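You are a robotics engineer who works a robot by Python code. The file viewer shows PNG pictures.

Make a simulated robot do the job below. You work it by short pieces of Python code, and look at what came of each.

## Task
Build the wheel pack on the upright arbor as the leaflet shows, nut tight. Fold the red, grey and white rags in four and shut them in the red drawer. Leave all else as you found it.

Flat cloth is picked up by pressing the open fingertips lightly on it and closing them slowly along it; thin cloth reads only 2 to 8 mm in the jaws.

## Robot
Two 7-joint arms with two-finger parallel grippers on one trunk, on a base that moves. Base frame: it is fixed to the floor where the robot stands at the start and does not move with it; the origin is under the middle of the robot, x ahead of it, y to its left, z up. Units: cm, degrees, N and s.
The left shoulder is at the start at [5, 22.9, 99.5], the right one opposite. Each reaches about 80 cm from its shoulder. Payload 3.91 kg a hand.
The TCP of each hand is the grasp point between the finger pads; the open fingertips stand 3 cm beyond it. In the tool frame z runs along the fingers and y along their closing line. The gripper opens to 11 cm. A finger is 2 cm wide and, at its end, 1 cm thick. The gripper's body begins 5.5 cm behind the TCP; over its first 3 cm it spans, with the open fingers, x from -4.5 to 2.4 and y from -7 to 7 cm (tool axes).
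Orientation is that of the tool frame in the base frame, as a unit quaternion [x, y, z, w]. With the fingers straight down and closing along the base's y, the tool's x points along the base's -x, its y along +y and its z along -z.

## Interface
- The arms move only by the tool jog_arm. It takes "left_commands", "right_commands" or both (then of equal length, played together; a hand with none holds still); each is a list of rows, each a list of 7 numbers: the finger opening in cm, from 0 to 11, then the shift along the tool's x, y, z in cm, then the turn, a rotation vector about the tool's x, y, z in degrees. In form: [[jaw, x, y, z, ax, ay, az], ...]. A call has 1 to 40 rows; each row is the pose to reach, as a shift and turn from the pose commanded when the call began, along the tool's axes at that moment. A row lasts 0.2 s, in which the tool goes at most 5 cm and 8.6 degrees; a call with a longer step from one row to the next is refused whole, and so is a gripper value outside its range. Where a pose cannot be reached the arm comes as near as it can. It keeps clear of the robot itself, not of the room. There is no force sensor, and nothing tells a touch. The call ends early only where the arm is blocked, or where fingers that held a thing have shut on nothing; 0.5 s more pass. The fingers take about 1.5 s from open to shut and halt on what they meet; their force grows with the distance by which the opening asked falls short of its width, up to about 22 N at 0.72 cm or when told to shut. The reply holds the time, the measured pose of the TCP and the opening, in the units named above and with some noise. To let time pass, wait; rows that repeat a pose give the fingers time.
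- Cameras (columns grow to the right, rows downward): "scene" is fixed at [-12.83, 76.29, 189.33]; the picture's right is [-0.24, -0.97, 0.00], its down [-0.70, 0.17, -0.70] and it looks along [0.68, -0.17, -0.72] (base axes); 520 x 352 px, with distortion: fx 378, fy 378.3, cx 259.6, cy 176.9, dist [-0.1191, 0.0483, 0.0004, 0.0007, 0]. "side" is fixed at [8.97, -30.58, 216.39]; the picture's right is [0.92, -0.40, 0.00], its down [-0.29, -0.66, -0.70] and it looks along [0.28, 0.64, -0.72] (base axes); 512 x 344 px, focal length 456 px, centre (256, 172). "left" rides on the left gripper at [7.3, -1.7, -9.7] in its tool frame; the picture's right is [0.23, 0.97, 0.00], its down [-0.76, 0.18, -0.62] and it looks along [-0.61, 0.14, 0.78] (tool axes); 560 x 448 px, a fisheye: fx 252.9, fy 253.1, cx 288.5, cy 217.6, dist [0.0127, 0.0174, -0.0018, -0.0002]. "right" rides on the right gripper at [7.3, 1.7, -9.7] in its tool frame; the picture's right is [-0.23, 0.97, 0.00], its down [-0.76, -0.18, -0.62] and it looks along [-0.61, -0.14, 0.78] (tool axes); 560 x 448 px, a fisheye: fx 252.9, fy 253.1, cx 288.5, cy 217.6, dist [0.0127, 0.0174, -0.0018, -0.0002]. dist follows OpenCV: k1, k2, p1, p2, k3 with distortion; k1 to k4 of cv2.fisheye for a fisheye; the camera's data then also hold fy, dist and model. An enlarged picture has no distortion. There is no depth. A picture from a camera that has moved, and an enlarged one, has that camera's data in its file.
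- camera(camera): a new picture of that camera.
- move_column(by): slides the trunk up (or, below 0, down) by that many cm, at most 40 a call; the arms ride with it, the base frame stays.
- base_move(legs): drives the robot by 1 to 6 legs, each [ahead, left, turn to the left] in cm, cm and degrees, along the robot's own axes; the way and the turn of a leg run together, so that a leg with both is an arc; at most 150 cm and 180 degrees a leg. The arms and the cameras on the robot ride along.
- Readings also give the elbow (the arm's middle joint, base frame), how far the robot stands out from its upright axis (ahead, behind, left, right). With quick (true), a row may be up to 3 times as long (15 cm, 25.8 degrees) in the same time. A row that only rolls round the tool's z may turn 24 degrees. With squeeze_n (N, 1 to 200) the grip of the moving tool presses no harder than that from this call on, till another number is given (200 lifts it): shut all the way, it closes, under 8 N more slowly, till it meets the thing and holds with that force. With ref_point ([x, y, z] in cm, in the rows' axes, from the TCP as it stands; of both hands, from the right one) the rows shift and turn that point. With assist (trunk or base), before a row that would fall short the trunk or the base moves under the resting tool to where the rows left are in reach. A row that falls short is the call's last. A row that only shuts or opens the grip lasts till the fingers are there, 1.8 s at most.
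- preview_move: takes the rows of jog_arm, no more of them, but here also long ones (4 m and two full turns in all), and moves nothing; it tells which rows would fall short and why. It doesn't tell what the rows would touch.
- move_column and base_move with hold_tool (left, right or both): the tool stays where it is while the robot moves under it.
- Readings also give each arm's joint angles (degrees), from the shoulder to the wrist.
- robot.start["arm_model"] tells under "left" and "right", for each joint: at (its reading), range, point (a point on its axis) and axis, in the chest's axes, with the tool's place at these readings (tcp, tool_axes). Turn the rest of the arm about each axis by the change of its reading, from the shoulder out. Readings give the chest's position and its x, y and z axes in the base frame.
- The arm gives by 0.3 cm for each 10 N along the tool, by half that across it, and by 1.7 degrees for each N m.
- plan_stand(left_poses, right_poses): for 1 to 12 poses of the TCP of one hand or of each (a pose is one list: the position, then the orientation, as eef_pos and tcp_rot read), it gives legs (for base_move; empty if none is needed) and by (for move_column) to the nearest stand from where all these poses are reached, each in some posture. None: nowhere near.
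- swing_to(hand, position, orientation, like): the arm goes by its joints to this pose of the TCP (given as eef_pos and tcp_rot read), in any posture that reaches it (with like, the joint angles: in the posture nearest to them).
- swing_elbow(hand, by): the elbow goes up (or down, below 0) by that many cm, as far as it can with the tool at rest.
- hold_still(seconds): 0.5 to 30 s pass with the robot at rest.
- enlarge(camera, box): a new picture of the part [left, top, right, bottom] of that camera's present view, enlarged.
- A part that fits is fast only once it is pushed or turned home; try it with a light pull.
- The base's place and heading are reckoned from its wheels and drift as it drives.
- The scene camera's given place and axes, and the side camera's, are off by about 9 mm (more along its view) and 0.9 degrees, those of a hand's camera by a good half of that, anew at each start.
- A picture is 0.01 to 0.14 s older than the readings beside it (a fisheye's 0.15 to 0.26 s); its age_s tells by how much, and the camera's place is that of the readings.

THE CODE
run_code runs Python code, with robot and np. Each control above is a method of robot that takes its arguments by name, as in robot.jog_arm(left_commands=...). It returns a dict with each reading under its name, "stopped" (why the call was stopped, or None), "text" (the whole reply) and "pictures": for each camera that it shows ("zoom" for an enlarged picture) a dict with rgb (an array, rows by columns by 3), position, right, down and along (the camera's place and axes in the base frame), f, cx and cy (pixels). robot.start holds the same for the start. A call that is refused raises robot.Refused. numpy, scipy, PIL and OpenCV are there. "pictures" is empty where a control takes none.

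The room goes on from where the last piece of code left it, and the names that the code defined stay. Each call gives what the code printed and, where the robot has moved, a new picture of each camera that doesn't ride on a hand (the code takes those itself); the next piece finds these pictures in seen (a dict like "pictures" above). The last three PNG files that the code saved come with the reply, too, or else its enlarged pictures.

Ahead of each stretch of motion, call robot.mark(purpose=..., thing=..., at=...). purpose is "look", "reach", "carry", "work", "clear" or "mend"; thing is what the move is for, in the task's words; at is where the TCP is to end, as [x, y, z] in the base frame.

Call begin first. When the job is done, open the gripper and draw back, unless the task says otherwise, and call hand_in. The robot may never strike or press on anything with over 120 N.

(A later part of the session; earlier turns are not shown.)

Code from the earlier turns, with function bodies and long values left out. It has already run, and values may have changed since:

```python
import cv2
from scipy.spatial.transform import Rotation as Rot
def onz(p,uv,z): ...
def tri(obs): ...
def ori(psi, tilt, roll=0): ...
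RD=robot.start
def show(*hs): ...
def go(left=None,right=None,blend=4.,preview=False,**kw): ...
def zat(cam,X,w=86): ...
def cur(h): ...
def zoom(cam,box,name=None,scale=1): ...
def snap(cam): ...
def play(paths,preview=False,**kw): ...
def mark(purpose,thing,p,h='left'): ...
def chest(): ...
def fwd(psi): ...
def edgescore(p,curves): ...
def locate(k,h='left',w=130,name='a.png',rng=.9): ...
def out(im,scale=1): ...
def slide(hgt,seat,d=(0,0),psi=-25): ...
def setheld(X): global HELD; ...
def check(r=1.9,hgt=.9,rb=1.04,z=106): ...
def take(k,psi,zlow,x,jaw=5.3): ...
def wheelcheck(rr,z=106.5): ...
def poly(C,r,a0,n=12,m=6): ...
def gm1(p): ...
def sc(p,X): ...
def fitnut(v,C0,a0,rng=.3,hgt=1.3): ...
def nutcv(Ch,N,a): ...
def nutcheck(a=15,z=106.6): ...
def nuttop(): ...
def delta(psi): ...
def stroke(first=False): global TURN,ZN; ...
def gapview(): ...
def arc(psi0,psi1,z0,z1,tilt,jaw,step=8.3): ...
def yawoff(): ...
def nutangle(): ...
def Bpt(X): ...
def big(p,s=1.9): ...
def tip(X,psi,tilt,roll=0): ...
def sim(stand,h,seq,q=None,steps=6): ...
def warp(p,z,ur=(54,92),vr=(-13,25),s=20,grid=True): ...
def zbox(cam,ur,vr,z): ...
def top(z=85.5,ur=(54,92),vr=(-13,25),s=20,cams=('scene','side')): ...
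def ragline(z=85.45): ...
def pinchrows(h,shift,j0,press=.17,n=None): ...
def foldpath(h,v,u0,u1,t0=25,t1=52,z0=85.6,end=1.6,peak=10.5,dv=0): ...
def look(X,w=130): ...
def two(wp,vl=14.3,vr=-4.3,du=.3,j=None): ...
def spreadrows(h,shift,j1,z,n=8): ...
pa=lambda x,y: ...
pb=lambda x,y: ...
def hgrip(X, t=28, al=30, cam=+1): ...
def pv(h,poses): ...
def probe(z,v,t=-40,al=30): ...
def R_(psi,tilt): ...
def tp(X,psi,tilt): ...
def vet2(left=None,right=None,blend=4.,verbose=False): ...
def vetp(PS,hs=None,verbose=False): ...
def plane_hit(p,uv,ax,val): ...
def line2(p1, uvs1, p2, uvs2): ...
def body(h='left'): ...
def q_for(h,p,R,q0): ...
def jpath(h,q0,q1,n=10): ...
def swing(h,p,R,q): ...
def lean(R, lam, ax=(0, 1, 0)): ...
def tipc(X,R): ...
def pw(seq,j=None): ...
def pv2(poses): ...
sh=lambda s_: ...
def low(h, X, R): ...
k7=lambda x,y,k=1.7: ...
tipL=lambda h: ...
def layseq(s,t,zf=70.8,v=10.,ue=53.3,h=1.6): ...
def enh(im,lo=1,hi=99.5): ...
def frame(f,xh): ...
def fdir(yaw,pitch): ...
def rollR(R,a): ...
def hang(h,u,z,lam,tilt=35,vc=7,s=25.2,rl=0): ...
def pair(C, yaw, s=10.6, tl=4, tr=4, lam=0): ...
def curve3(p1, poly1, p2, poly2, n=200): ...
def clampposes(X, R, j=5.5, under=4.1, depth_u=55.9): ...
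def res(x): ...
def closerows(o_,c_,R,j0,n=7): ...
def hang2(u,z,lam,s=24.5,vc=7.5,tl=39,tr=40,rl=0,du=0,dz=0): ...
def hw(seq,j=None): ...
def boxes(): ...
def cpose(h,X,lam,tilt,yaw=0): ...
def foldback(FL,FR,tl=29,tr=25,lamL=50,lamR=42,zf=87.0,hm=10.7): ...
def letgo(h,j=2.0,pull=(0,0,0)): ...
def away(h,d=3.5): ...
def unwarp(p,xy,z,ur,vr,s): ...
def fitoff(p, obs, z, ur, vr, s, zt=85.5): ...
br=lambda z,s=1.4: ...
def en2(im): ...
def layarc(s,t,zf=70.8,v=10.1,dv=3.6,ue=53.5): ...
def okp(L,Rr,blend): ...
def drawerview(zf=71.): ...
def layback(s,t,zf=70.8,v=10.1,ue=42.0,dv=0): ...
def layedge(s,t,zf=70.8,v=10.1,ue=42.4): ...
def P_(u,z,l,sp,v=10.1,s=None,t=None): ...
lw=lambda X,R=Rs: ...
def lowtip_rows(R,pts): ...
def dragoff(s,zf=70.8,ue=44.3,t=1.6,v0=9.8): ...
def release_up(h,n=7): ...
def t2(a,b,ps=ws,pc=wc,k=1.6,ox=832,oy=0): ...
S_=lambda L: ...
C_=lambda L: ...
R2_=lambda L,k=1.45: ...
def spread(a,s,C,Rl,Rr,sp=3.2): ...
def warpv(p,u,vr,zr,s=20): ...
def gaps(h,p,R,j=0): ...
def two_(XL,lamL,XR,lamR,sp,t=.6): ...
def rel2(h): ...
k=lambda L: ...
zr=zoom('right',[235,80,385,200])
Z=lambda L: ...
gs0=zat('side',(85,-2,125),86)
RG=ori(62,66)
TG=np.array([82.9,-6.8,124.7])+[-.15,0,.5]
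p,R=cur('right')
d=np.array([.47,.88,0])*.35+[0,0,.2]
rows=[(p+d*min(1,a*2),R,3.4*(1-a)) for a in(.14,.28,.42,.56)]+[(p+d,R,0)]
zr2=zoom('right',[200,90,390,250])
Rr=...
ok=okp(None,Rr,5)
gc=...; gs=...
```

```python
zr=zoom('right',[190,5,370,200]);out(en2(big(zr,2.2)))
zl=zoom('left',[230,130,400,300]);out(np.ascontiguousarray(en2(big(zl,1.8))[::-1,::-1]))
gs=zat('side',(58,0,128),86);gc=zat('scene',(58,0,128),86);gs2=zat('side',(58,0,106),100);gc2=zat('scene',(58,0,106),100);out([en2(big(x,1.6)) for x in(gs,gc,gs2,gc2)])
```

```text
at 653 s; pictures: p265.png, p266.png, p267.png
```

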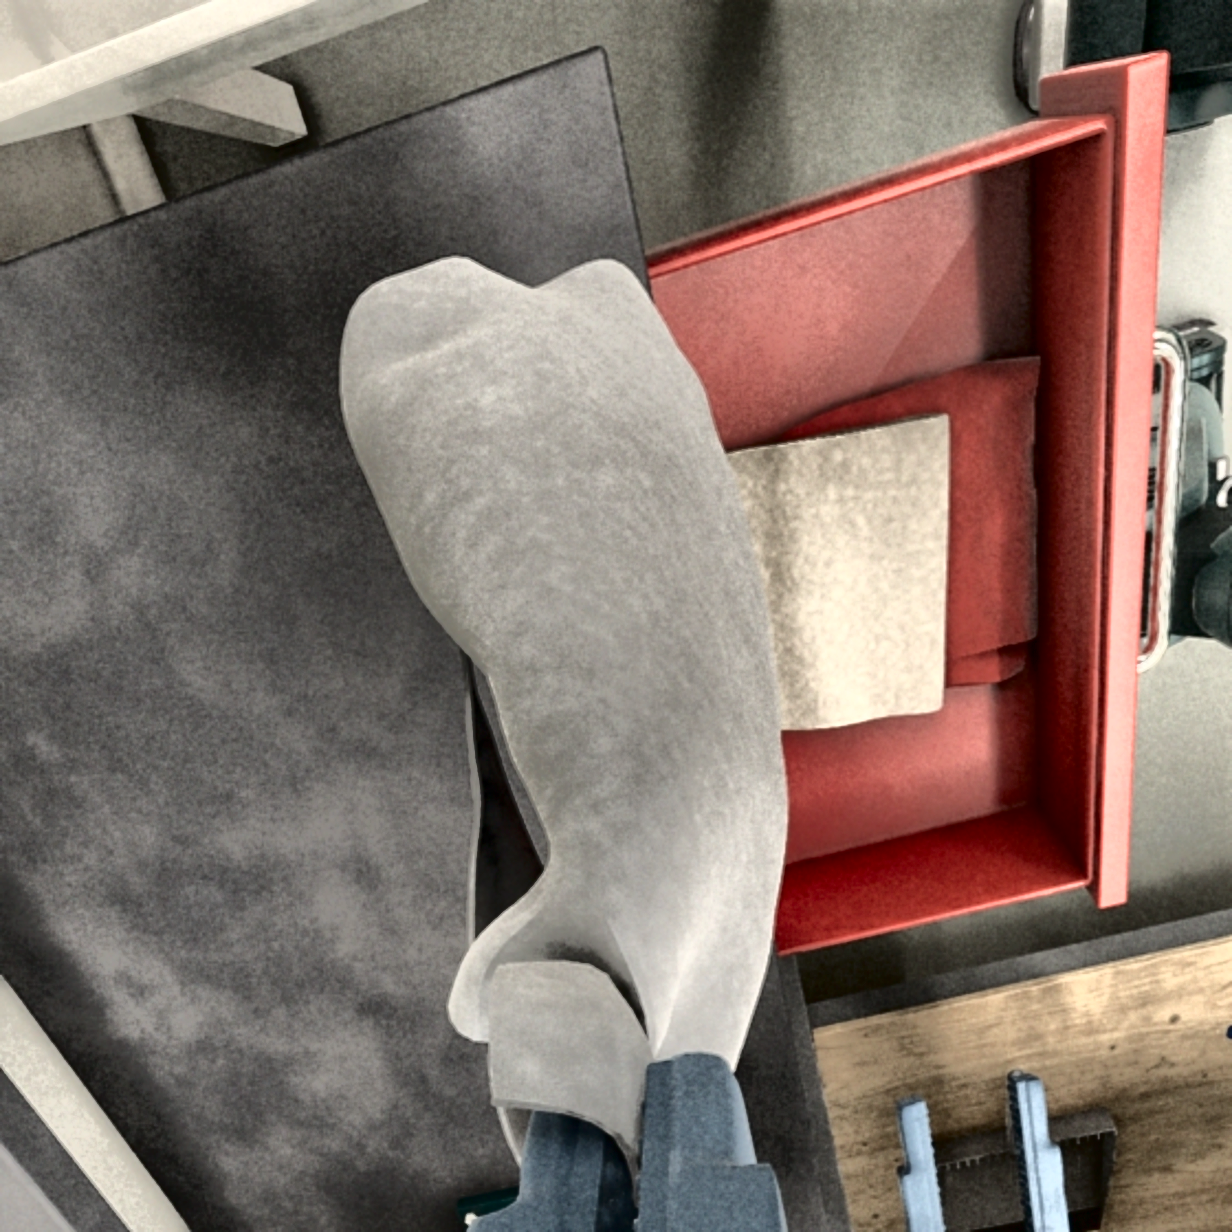

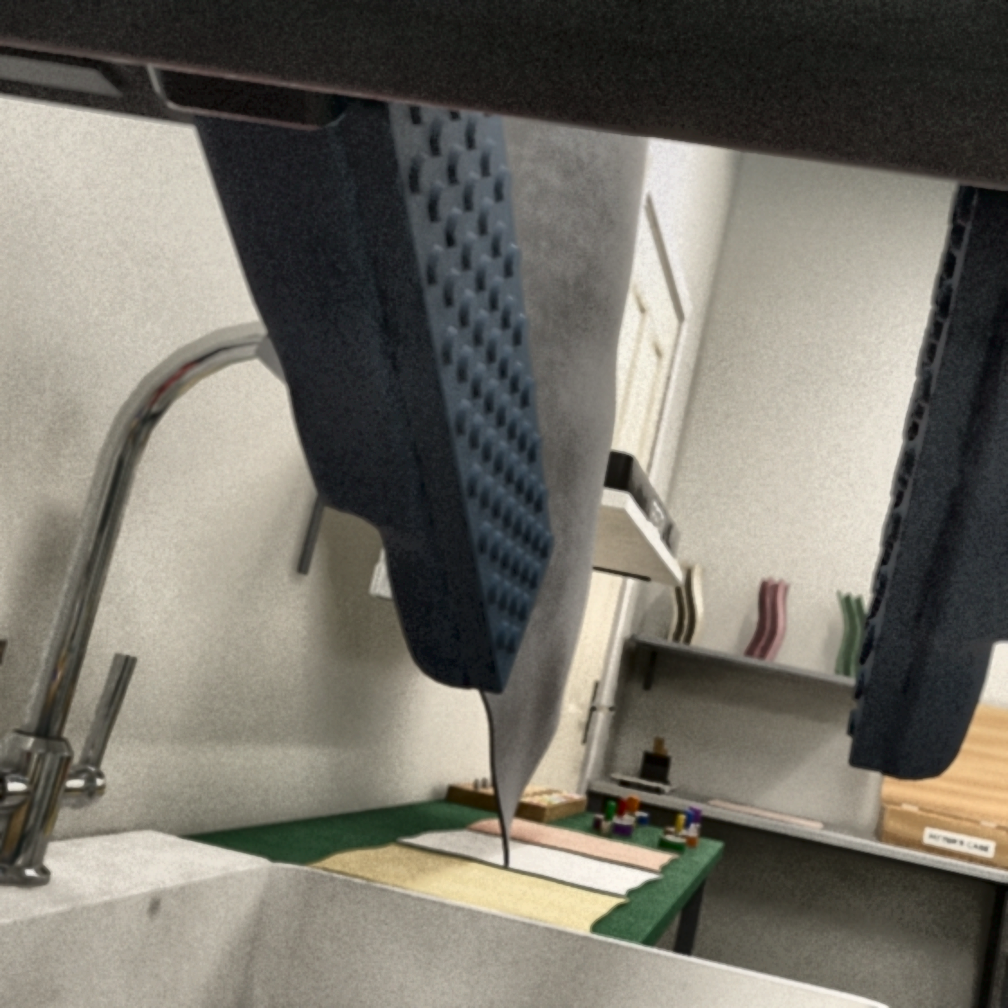

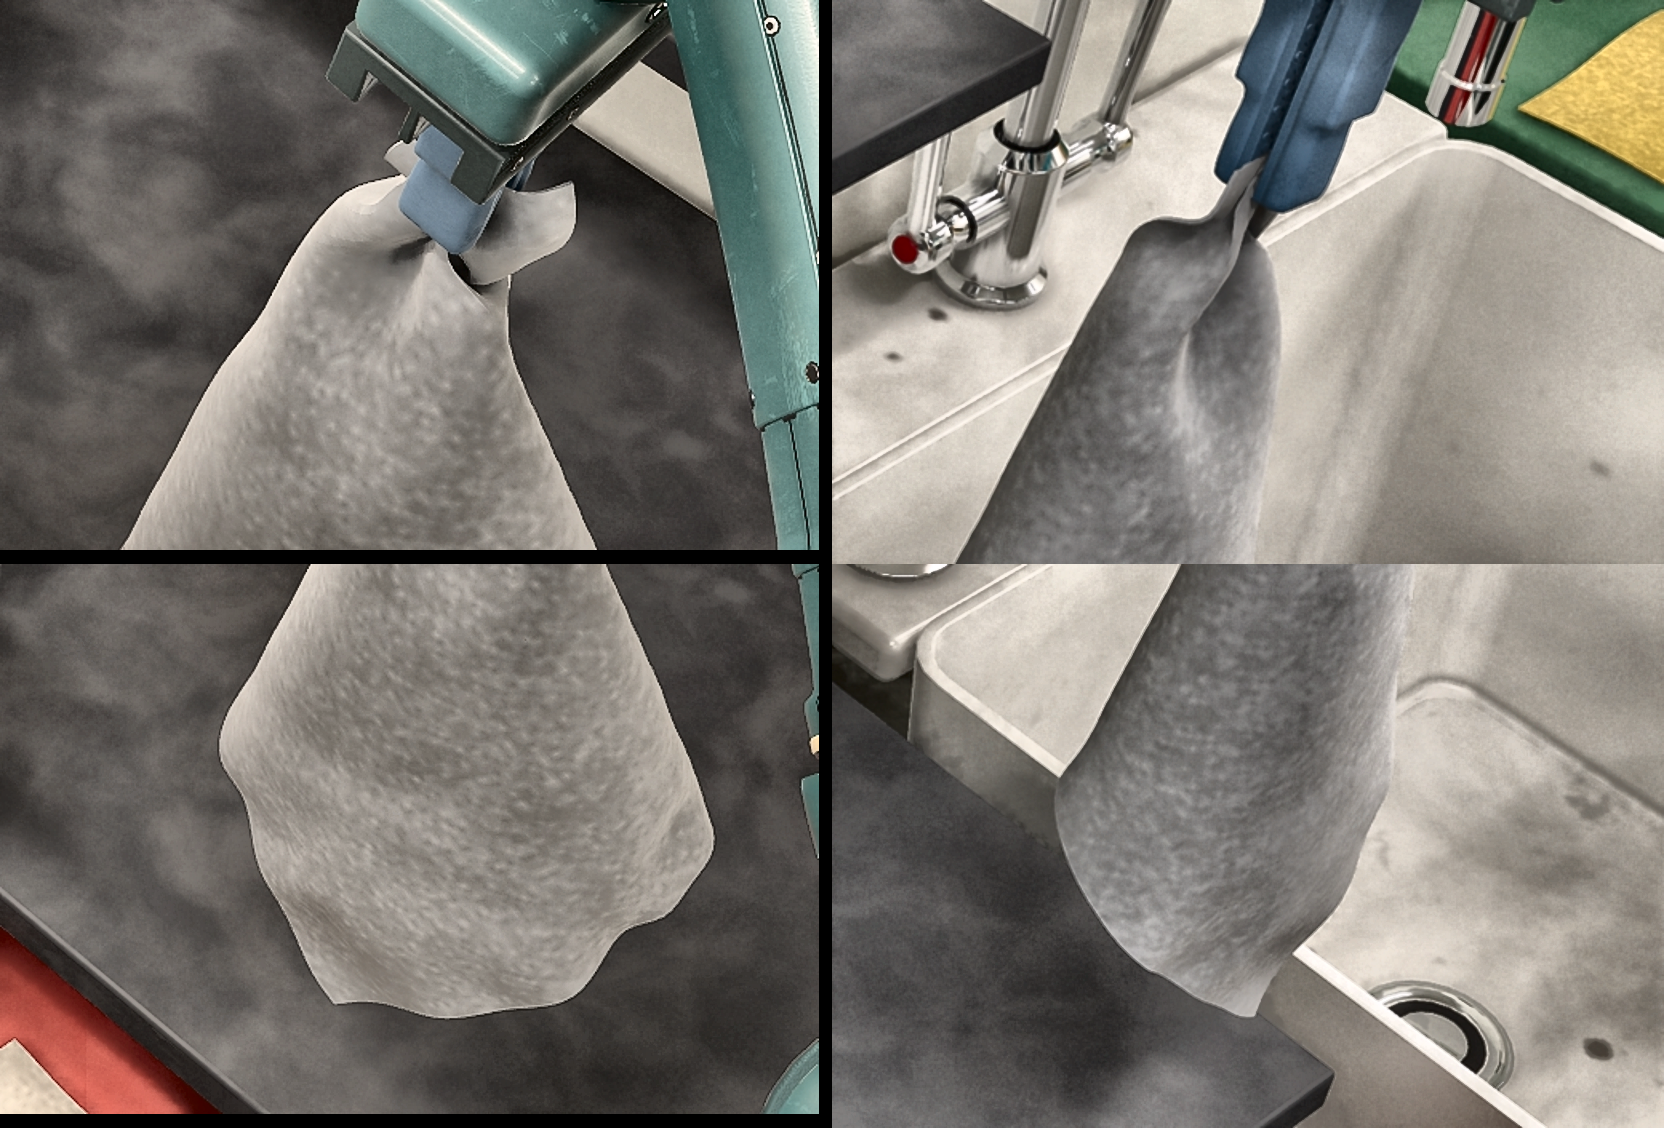

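```python
print({k_:v for k_,v in RD.items() if 'allow' in k_})
def yawR(R,a): return Rot.from_euler('z',a,degrees=True).as_matrix()@R
p0,R0=cur('right');X0=tipL('right')
for Xe in((58,-1,131),(50,-1,128),(48,4,126),(52,-6,128)):
  for A in(135,170):
    Rr=[(*tipc(X0+(np.array(Xe)-X0)*a/A,yawR(R0,a)),0,4) for a in np.linspace(A/4,A,4)]
    print(Xe,A);vet2(None,Rr,blend=3)
```

```text
{"right joints allow a turn about the tool's z of": [220.0, -140.0]}
(58, -1, 131) 135
right 21 rows {'ik': (-3.2, 20)} q range [ 126.    3. -118.   50.  124. -114. -171.] [ 140.   17.  -86.   64.  144. -110.  -35.]
hand-hand 32.9 at row 20
(58, -1, 131) 170
right 26 rows {'ik': (-14.0, 25)} q range [ 124.    3. -118.   50.  111. -114. -171.] [ 139.   17.  -80.   64.  144. -110.  -35.]
hand-hand 32.9 at row 19
(50, -1, 128) 135
right 21 rows {'ik': (-0.1, 6)} q range [ 125.   17.  -92.   65.  125. -114. -155.] [ 132.   17.  -83.   80.  133. -110.  -35.]
hand-hand 30.4 at row 20
(50, -1, 128) 170
right 26 rows {'ik': (-5.7, 25)} q range [ 123.   15.  -96.   65.  122. -114. -171.] [ 134.   17.  -77.   82.  134. -110.  -35.]
hand-hand 30.7 at row 25
(48, 4, 126) 135
right 21 rows {'ik': (-0.0, 20)} q range [ 124.   10.  -88.   65.  125. -114. -145.] [ 128.   17.  -82.   81.  129. -110.  -35.]
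hand-hand 25.4 at row 20
(48, 4, 126) 170
right 26 rows {'ik': (-2.6, 25)} q range [ 122.    9.  -89.   65.  122. -114. -171.] [ 128.   17.  -77.   83.  131. -110.  -35.]
hand-hand 25.9 at row 25
(52, -6, 128) 135
right 21 rows {'ik': (-0.1, 6)} q range [ 126.   17.  -98.   65.  124. -114. -163.] [ 135.   23.  -84.   81.  133. -110.  -35.]
hand-hand 33.3 at row 7
(52, -6, 128) 170
right 26 rows {'ik': (-8.3, 25)} q range [ 122.   17. -100.   65.  119. -114. -171.] [ 135.   22.  -77.   82.  134. -110.  -35.]
hand-hand 33.3 at row 8
at 653 s; pictures: none, as the robot has not moved
```

```python
A=145;Xe=np.array([46,4,126.])
Rr=[(*tipc(X0+(Xe-X0)*a/A,yawR(R0,a)),0,4) for a in np.linspace(A/4,A,4)]
Lw=[(*tipc((52,20.5,101.5),ori(-120,90)),3.0,2)]
vet2(Lw,Rr,blend=3);ok=okp(Lw,Rr,3)
if ok:
    mark('reach','grey rag',tipc((45,8,102),ori(-120,90))[0],'left')
    go(Lw,Rr,blend=3)
    gs=zat('side',(46,4,110),150);gc=zat('scene',(46,4,110),150);out([big(gs,1.6),big(gc,1.6)])
    pl=snap('left');pr=snap('right');out([big(pl,1.45),big(pr,1.45)])
```

```text
left 23 rows {'ik': (-0.0, 22), 'arbor': (3.9, 22)} q range [  59.   51.  -82.   79.  141.  -90. -105.] [ 71.  77. -77. 119. 163. -49. -74.]
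right 23 rows {'ik': (-0.0, 22)} q range [ 124.   11.  -88.   65.  125. -114. -150.] [ 128.   17.  -80.   85.  130. -110.  -35.]
hand-hand 28.4 at row 19
every row is in reach
left t=657.7 at [ 53.59  23.13 101.51] off [0.09 0.03 0.01] rot off [-0.08 -0.02 -0.19] jaw 2.93 q [ 46.  47. -56.  78. 152. -94. -96.] elbow [ 34.  51. 105.]
right t=657.7 at [ 46.38   4.29 128.96] off [ 0.14 -0.05 -0.01] rot off [-0.29  0.13  0.14] jaw 0.29 q [ 128.   11.  -84.   85.  131. -112. -153.] elbow [ 41. -20. 139.]
at 659 s; pictures: scene, side, p268.png, p269.png
```

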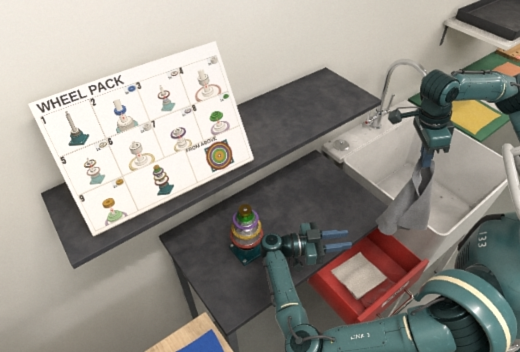

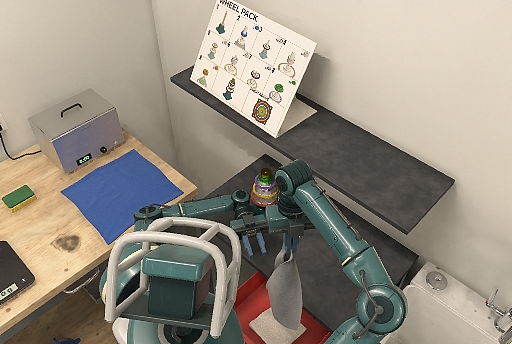

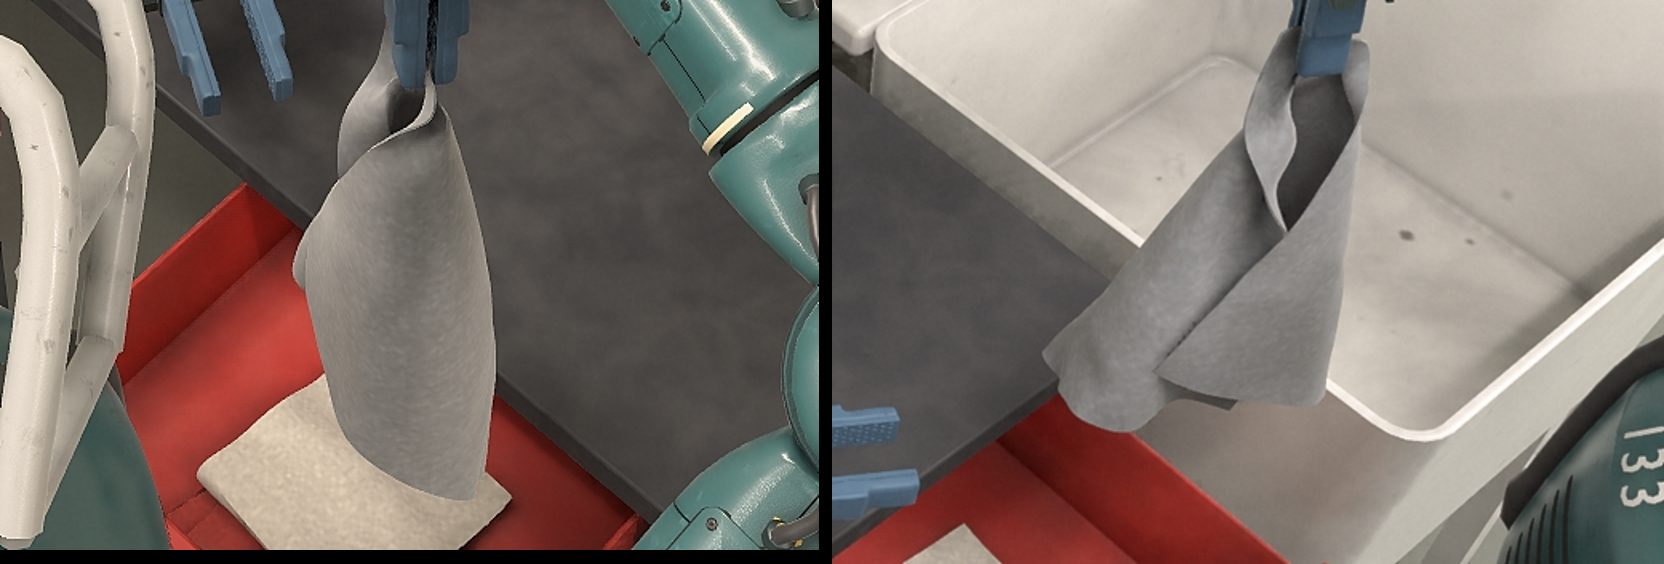

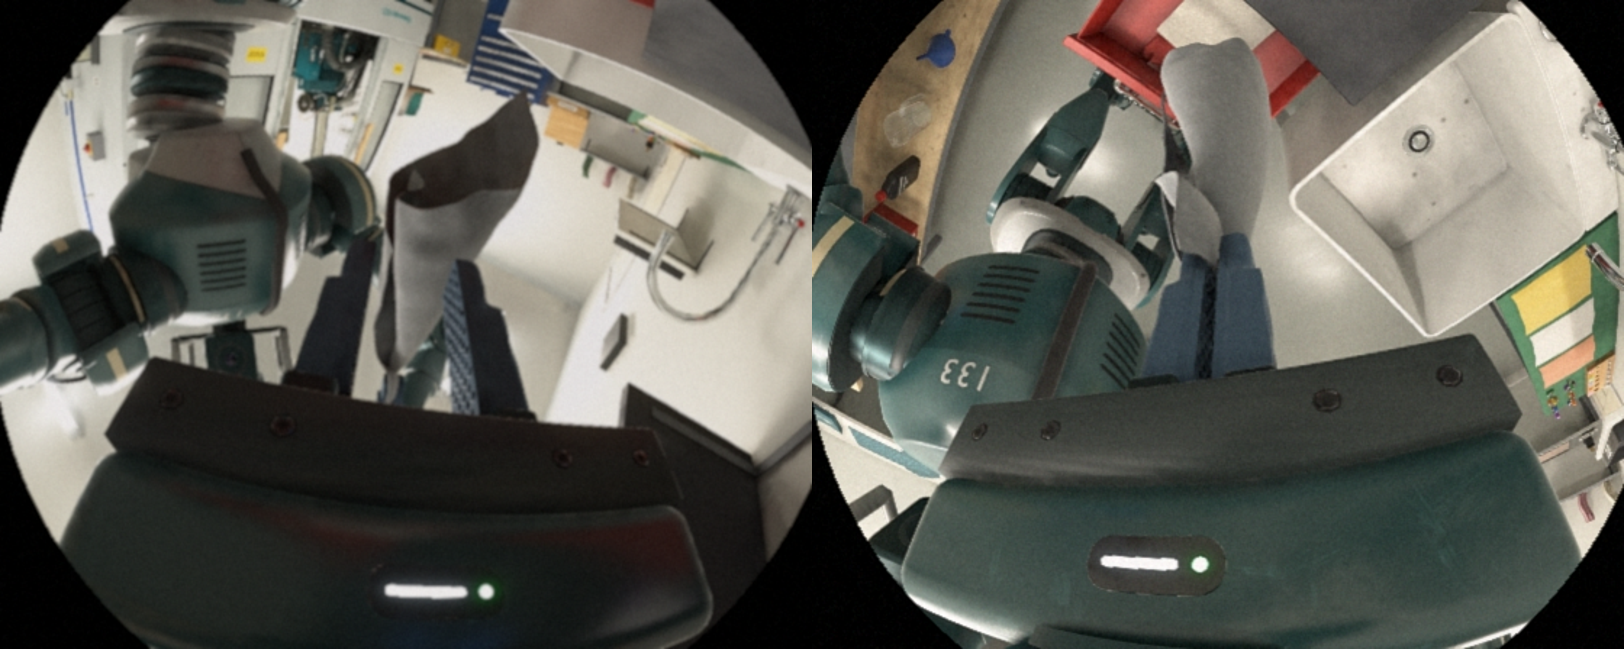

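```python
zl=zoom('left',[230,60,390,270]);zr=zoom('right',[215,20,335,180])
gc=zat('scene',(44,6,105),86);gs=zat('side',(44,6,107),100)
out(np.ascontiguousarray(en2(big(zl,2.2))[::-1,::-1]))
out([en2(big(gs,1.6)),en2(big(gc,1.6))])
out(en2(big(zr,1.8)))
```

```text
at 659 s; pictures: p270.png, p271.png, p272.png
```

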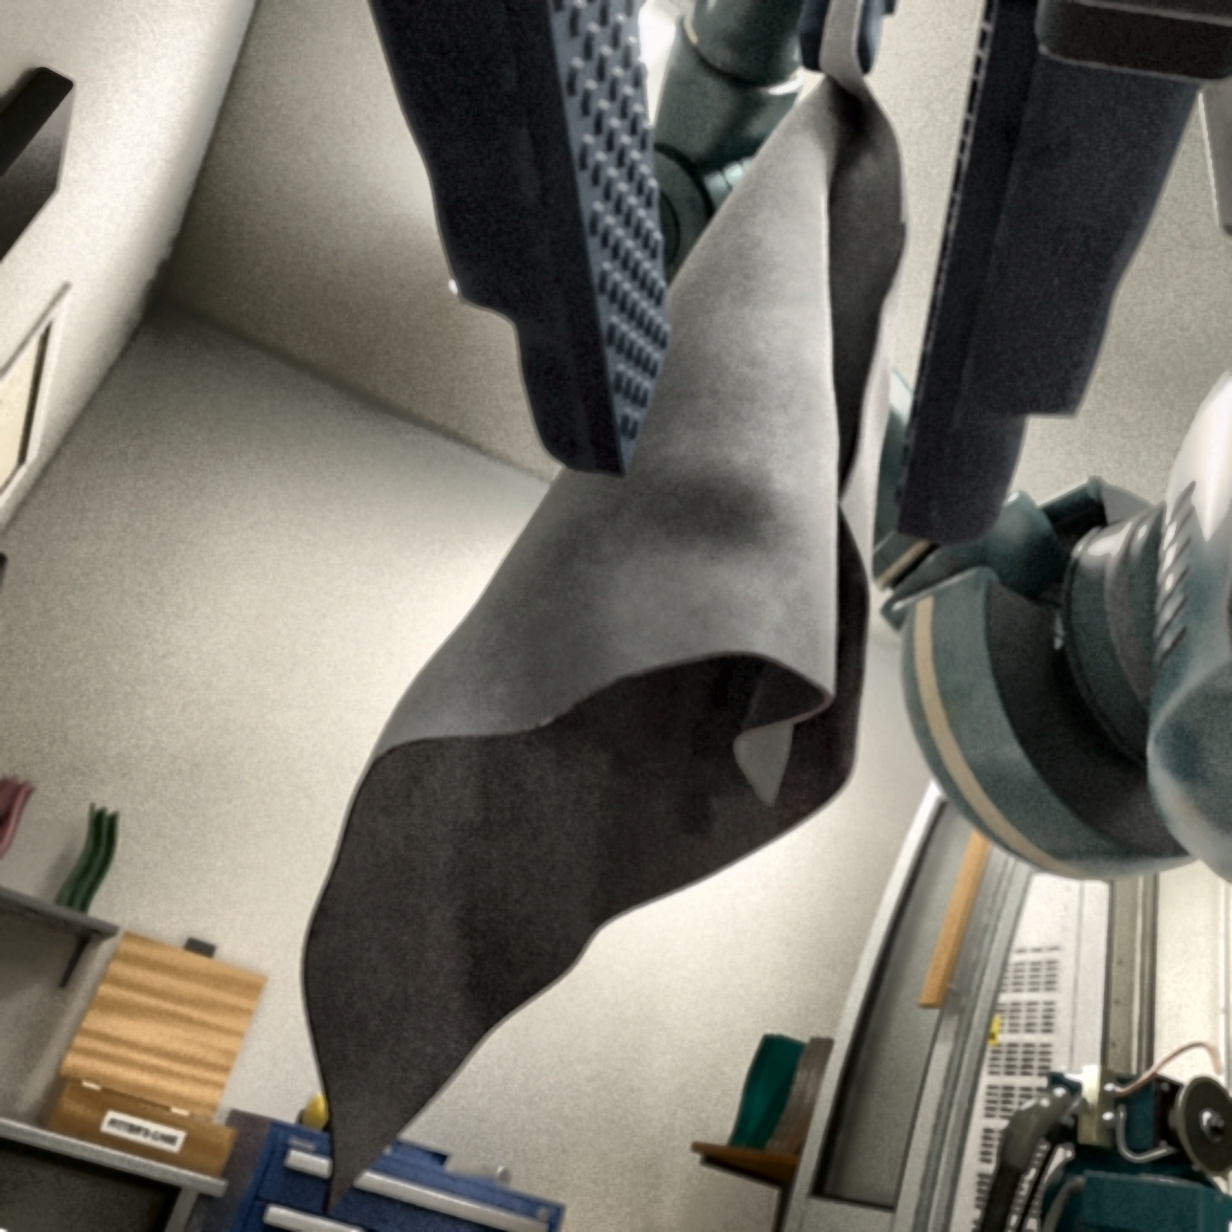

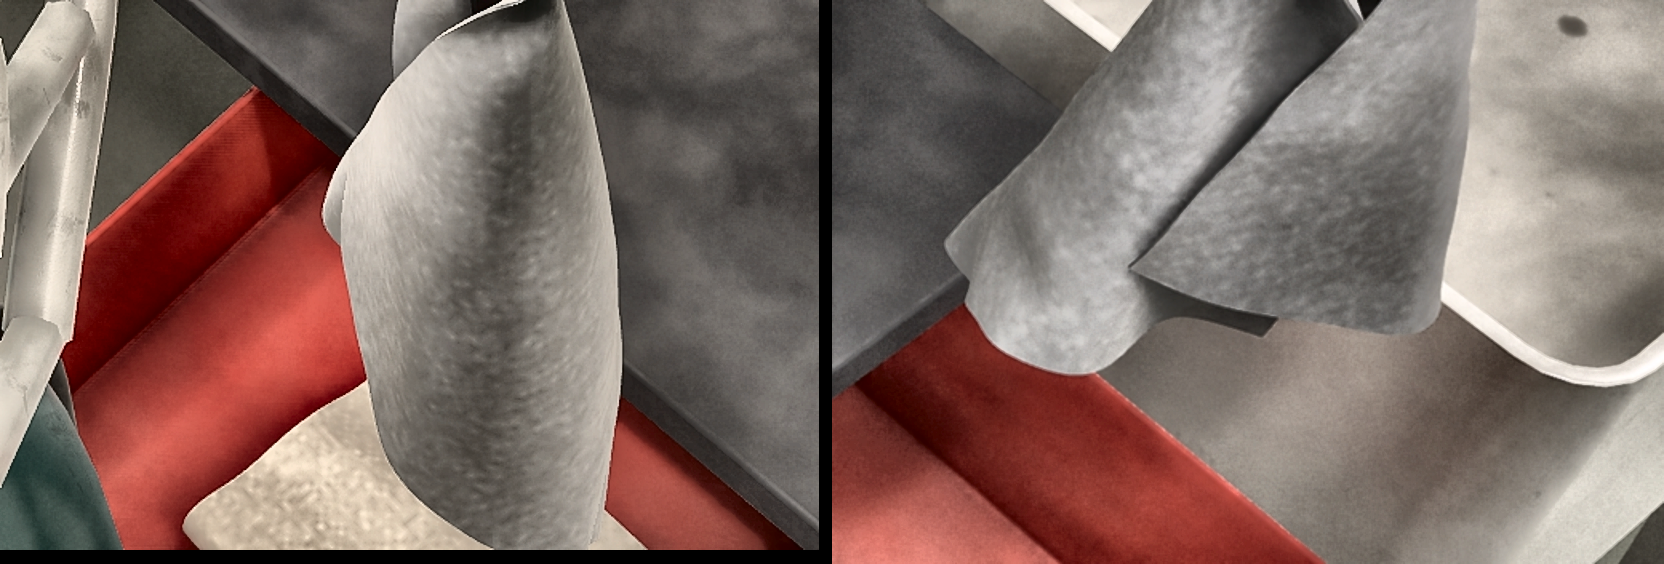

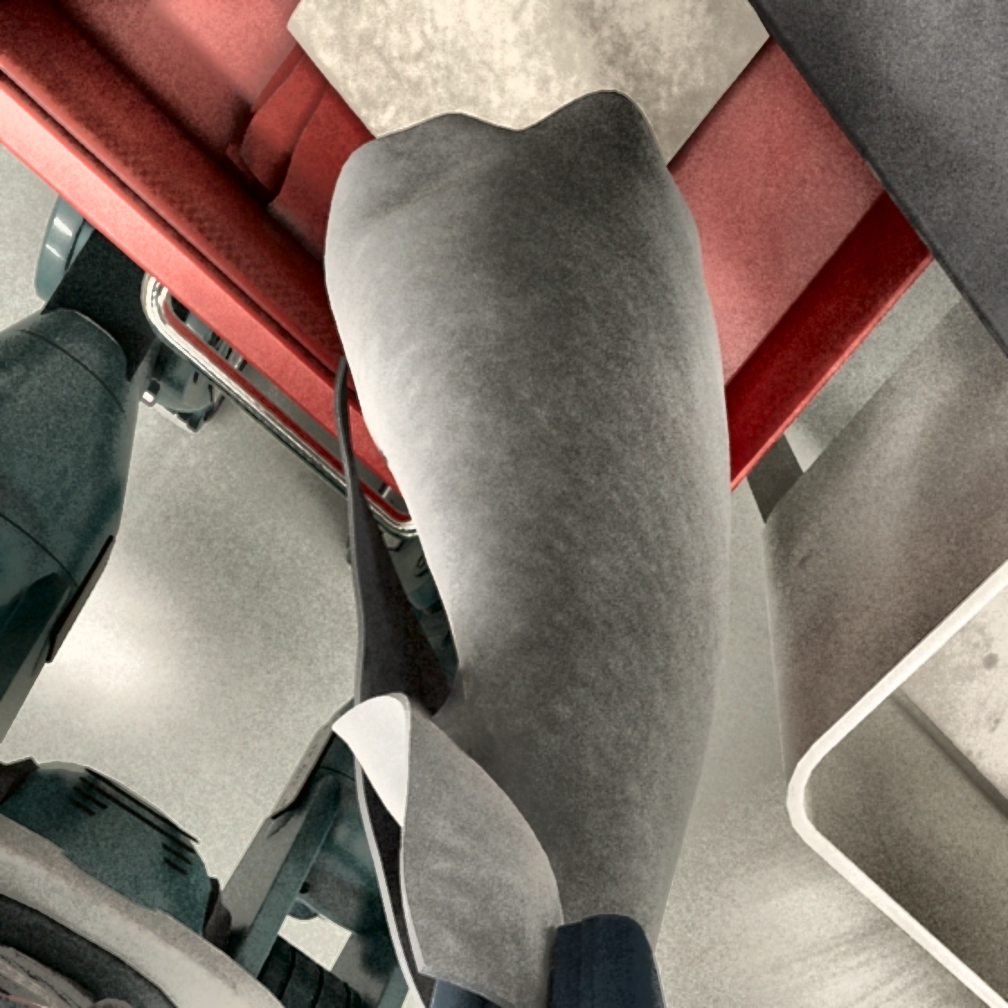

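```python
ZL=lambda L:[((1232-x)/2.2,(1232-y)/2.2) for x,y in L];ZR=lambda L:[(x/1.8,y/1.8) for x,y in L]
print('corner',tri([(gc,C_([(1131,268)])[0]),(zl,ZL([(840,503)])[0])]))
print('inner corner',tri([(gc,C_([(1262,336)])[0]),(zl,ZL([(770,803)])[0])]))
np.set_printoptions(precision=2,suppress=True)
print('flap bottom');print(curve3(gc,C_([(1131,268),(1165,286),(1200,300),(1240,312),(1280,320),(1340,328),(1400,335),(1435,318)]),zl,ZL([(840,503),(855,545),(866,590),(864,660),(858,730),(852,775),(835,797),(750,850),(620,915)])))
print('flap side');print(curve3(gc,C_([(1150,250),(1180,215),(1220,170),(1280,105),(1360,25)]),zl,ZL([(840,503),(850,470),(862,400),(880,320),(895,270),(905,220),(895,150)])))
print('flap side r');print(curve3(gc,C_([(1150,250),(1180,215),(1220,170),(1280,105),(1360,25)]),zr,ZR([(350,340),(343,360),(337,410),(348,500),(356,600),(356,700),(358,800),(385,900)])))
print('inner bottom');print(curve3(gc,C_([(946,245),(968,280),(966,305),(1010,355),(1050,371),(1090,374),(1120,360),(1140,340),(1170,318),(1220,326)]),zl,ZL([(380,755),(460,737),(540,725),(620,680),(740,653),(790,670),(832,697),(800,717),(740,735),(740,760),(770,803)])))
print(tipL('right'),tipL('left'))
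```

```text
corner (array([ 45.67,  10.11, 107.34]), array([0.19, 0.19]))
inner corner (array([ 43.21,   5.  , 102.43]), array([0.23, 0.23]))
flap bottom
[[ 45.56  10.02 107.11   0.02]
 [ 44.68   9.37 106.63   0.  ]
 [ 43.88   8.54 106.09   0.02]
 [ 43.07   7.45 105.49   0.  ]
 [ 42.31   6.31 104.97   0.  ]
 [ 41.52   3.64 103.19   0.01]
 [ 40.31   2.82 103.88   0.49]
 [ 39.86   1.84 104.25   0.28]]
flap side
[[ 45.5    9.52 107.74   0.13]
 [ 45.23   9.04 109.22   0.01]
 [ 44.94   8.37 111.1    0.01]
 [ 44.47   7.5  113.86   0.01]
 [ 43.78   6.41 117.19   0.01]]
flap side r
[[ 45.53   9.19 107.34   0.1 ]
 [ 45.25   8.99 109.16   0.  ]
 [ 44.9    8.47 111.21   0.01]
 [ 44.44   7.56 113.92   0.  ]
 [ 43.73   6.54 117.31   0.02]]
inner bottom
[[ 52.09   8.39 100.11   0.01]
 [ 50.41   9.57 100.97   0.  ]
 [ 49.48  11.02 101.84   0.01]
 [ 47.14  12.   102.62   0.  ]
 [ 46.03  11.46 102.57   0.  ]
 [ 45.69   9.46 101.1    0.02]
 [ 45.35   8.58 101.45   0.01]
 [ 44.85   9.04 103.45   0.  ]
 [ 44.6    8.22 104.15   0.  ]
 [ 44.03   5.82 102.37   0.01]]
[ 46.   4. 126.] [ 52.   20.5 101.5]
at 659 s; pictures: none, as the robot has not moved
```

```python
def secplot(zs,curves,pts,ur=(40,52),vr=(2,14),s=50):
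    ims=[]
    for z in zs:
        W=int((vr[1]-vr[0])*s);H=int((ur[1]-ur[0])*s);im=np.full((H,W,3),255,np.uint8);f=lambda X:(int((vr[1]-X[1])*s),int((ur[1]-X[0])*s))
        for u in range(ur[0],ur[1]+1): cv2.line(im,f((u,vr[0])),f((u,vr[1])),(220,220,220),1);cv2.putText(im,str(u),f((u,vr[1])),0,.45,(0,0,0),1)
        for v in range(vr[0],vr[1]+1): cv2.line(im,f((ur[0],v)),f((ur[1],v)),(220,220,220),1);cv2.putText(im,str(v),f((ur[0]+.1,v)),0,.45,(0,0,0),1)
        for p,poly,col in curves:
            X=onz(p,np.array(poly),z)
            for a,b in zip(X[:-1],X[1:]):
                if np.abs(np.r_[a,b]).max()<300: cv2.line(im,f(a),f(b),col,2)
        for P,col in pts:
            P=np.array(P);P=P[np.argsort(P[:,2])];cv2.circle(im,f([np.interp(z,P[:,2],P[:,i]) for i in(0,1)]),6,col,-1)
        cv2.putText(im,'z=%g'%z,(W-100,25),0,.8,(0,0,0),2);ims.append(im)
    out(ims)
EDGE=[(45.6,10.05,107.2),(45.25,9.1,109.2),(44.92,8.42,111.15),(44.45,7.53,113.9),(43.75,6.48,117.25)]
cur_=[(zl,ZL([(832,697),(836,600),(838,500),(833,380),(828,260),(829,190)]),(255,0,0)),
 (zr,ZR([(600,92),(520,130),(450,113),(360,148),(335,185),(326,260),(335,325),(352,385),(385,455),(420,525),(445,600),(458,670),(440,712)]),(0,0,255)),
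 (zr,ZR([(345,355),(337,410),(348,500),(356,600),(356,700)]),(0,170,0)),
 (zr,ZR([(352,460),(385,545),(420,625),(450,685)]),(0,220,220)),
 (zl,ZL([(840,503),(866,590),(860,720),(850,780)]),(255,150,0))]
secplot((107.5,109.5,111.5,113.5),cur_,[(EDGE,(0,120,0))])
```

```text
at 659 s; pictures: p273.png
```

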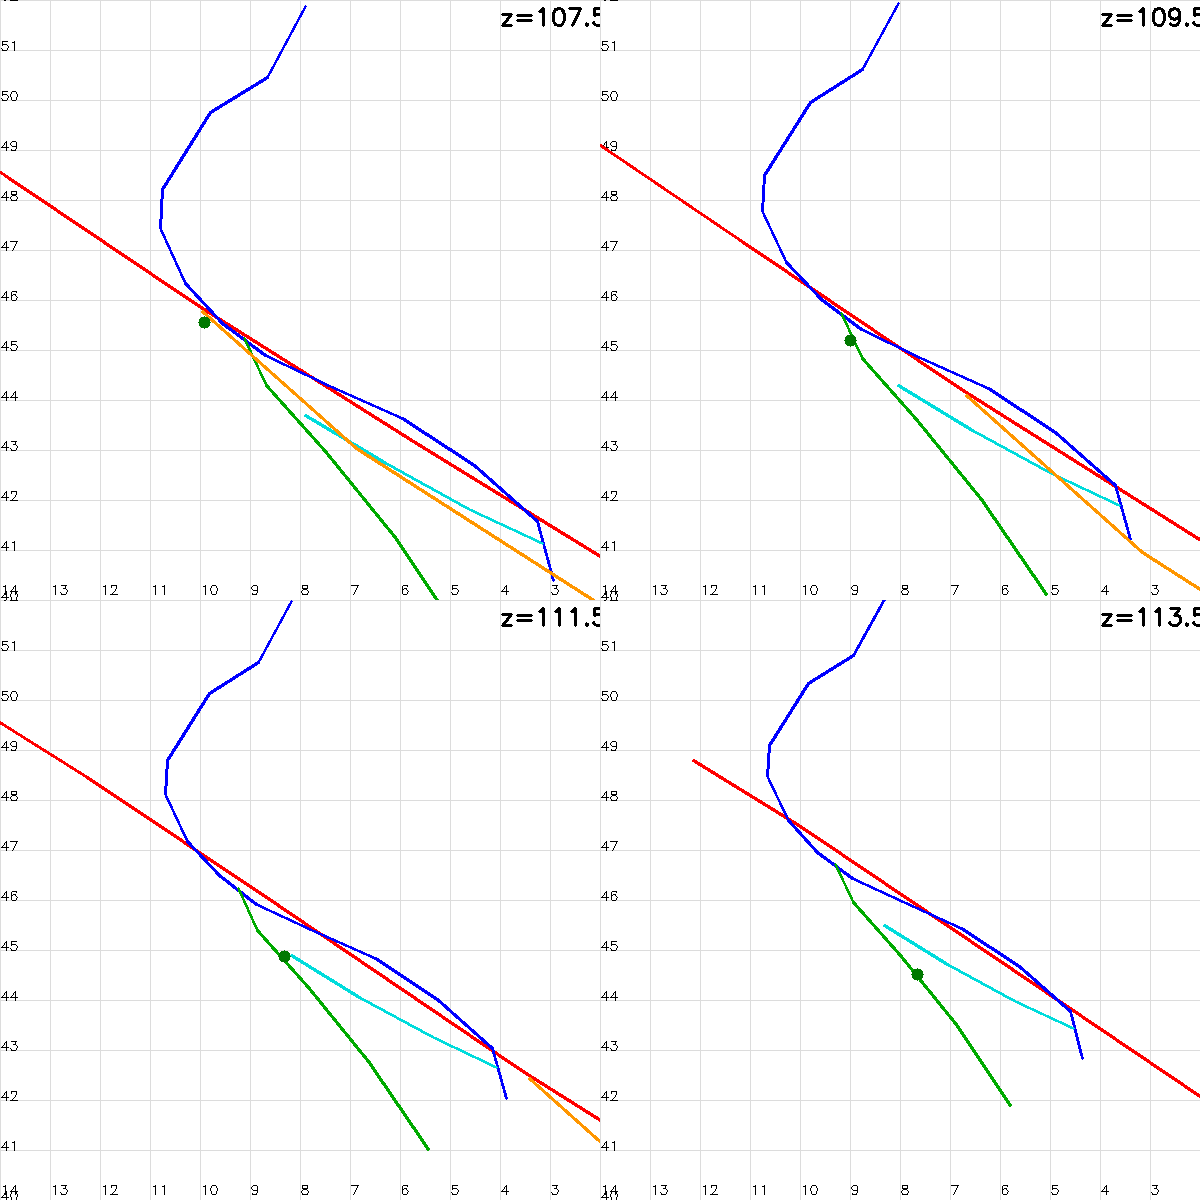

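```python
RC=ori(-123,90);fd=RC[:,2];nn=np.array([.839,-.545,0]);print(fd,RC[:,1])
def at(depth,n_in,z,j):
    # depth along fd (absolute), n_in: lateral place of the inner finger's pad, z
    return tipc(fd*depth+nn*(n_in-j/2)+[0,0,z],RC)
e114=np.array([44.45,7.55,0]);print(e114@fd,e114@nn)
Lw=[(*at(e114@fd-5,33.4,113,2.6),2.6,3),(*at(e114@fd-1.2,33.55,114,2.6),2.6,1.5)]
Lf=Lw+[(*at(e114@fd+1.9,33.55,114,2.6),2.6,1.5),(*at(np.array([44.35,8.1,0])@fd,33.5,108.1,2.6),2.6,1.5)]
vet2(Lf,None,blend=2);ok=okp(Lf,None,2)
if ok:
    go(Lw,None,blend=2.5)
    zl=zoom('left',[230,110,370,270]);zr=zoom('right',[195,20,335,180]);gc=zat('scene',(45,8,111),86)
    out([np.ascontiguousarray(en2(big(zl,1.45))[::-1,::-1]),en2(big(zr,1.45))]);out(big(gc,1.8))
```

```text
[-0.54 -0.84  0.  ] [ 0.84 -0.54  0.  ]
-30.541167894405916 33.1788
left 16 rows {'ik': (-0.0, 15)} q range [ 46.  43. -58.  81. 149. -93. -95.] [ 54.  49. -54. 111. 155. -65. -74.]
hand-hand 10.9 at row 9
every row is in reach
left t=661.3 at [ 45.99  11.57 114.07] off [0.01 0.01 0.07] rot off [0.16 0.05 0.34] jaw 2.64 q [ 48.  43. -48. 109. 148. -71. -71.] elbow [ 36.  49. 105.]
at 662 s; pictures: scene, side, p274.png, p275.png
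```

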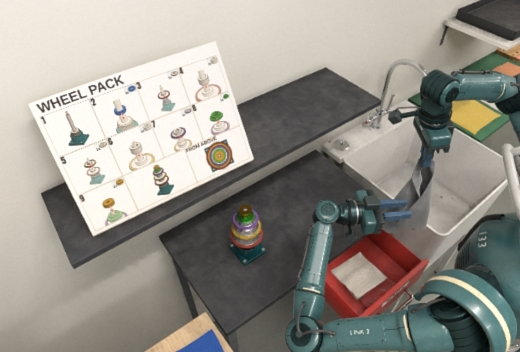

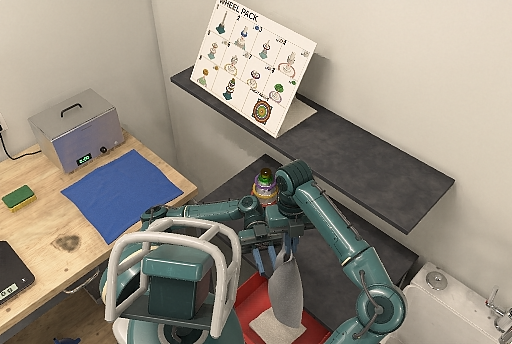

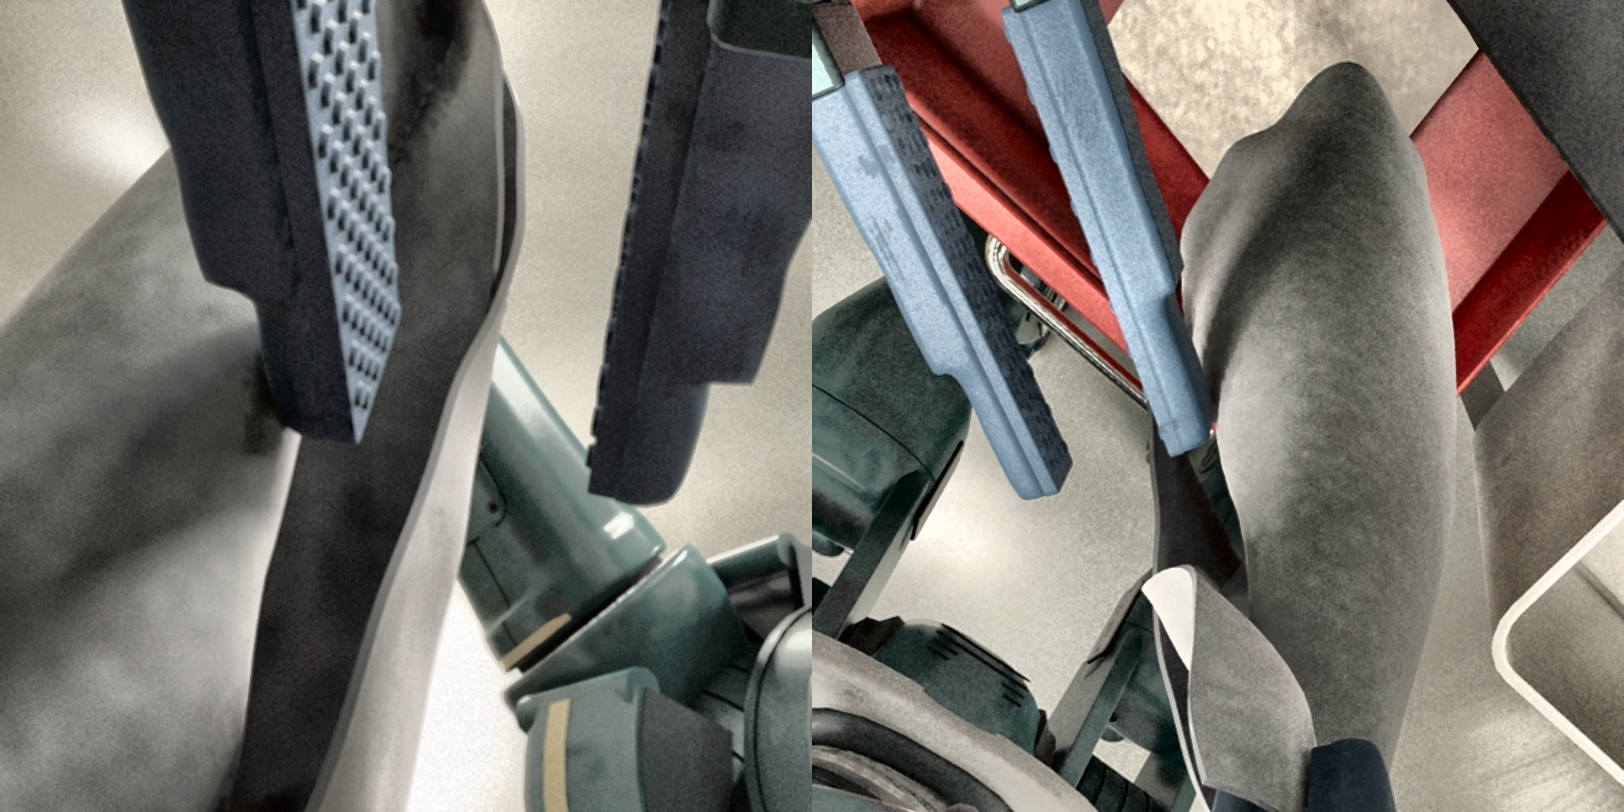

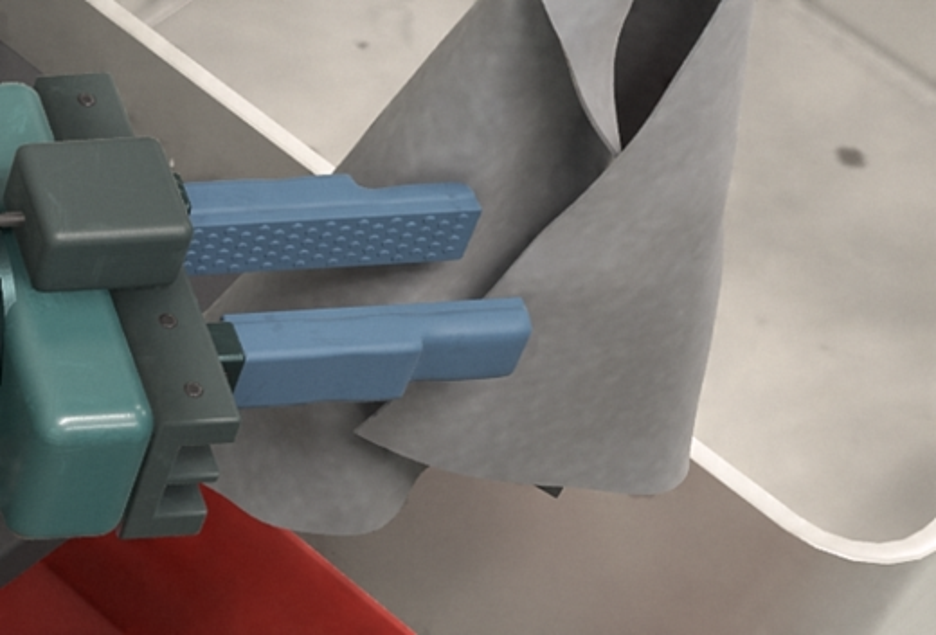

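```python
Lw=[(*at(e114@fd+2.1,33.6,113.8,2.6),2.6,1.3),(*at(np.array([44.35,8.1,0])@fd+.1,33.35,108.4,2.6),2.6,1.3)]
go(Lw,None,blend=1.0)
zl=zoom('left',[230,110,370,270]);zr=zoom('right',[195,20,335,180]);gc=zat('scene',(45,8,109),86)
out([np.ascontiguousarray(en2(big(zl,1.45))[::-1,::-1]),en2(big(zr,1.45))]);out(big(gc,1.8))
```

```text
left t=665.2 at [ 45.42  10.9  108.43] off [ 0.09 -0.02  0.03] rot off [ 0.23  0.07 -0.18] jaw 2.64 q [ 43.  42. -51. 107. 144. -72. -78.] elbow [ 35.  49. 103.]
at 666 s; pictures: scene, side, p276.png, p277.png
```

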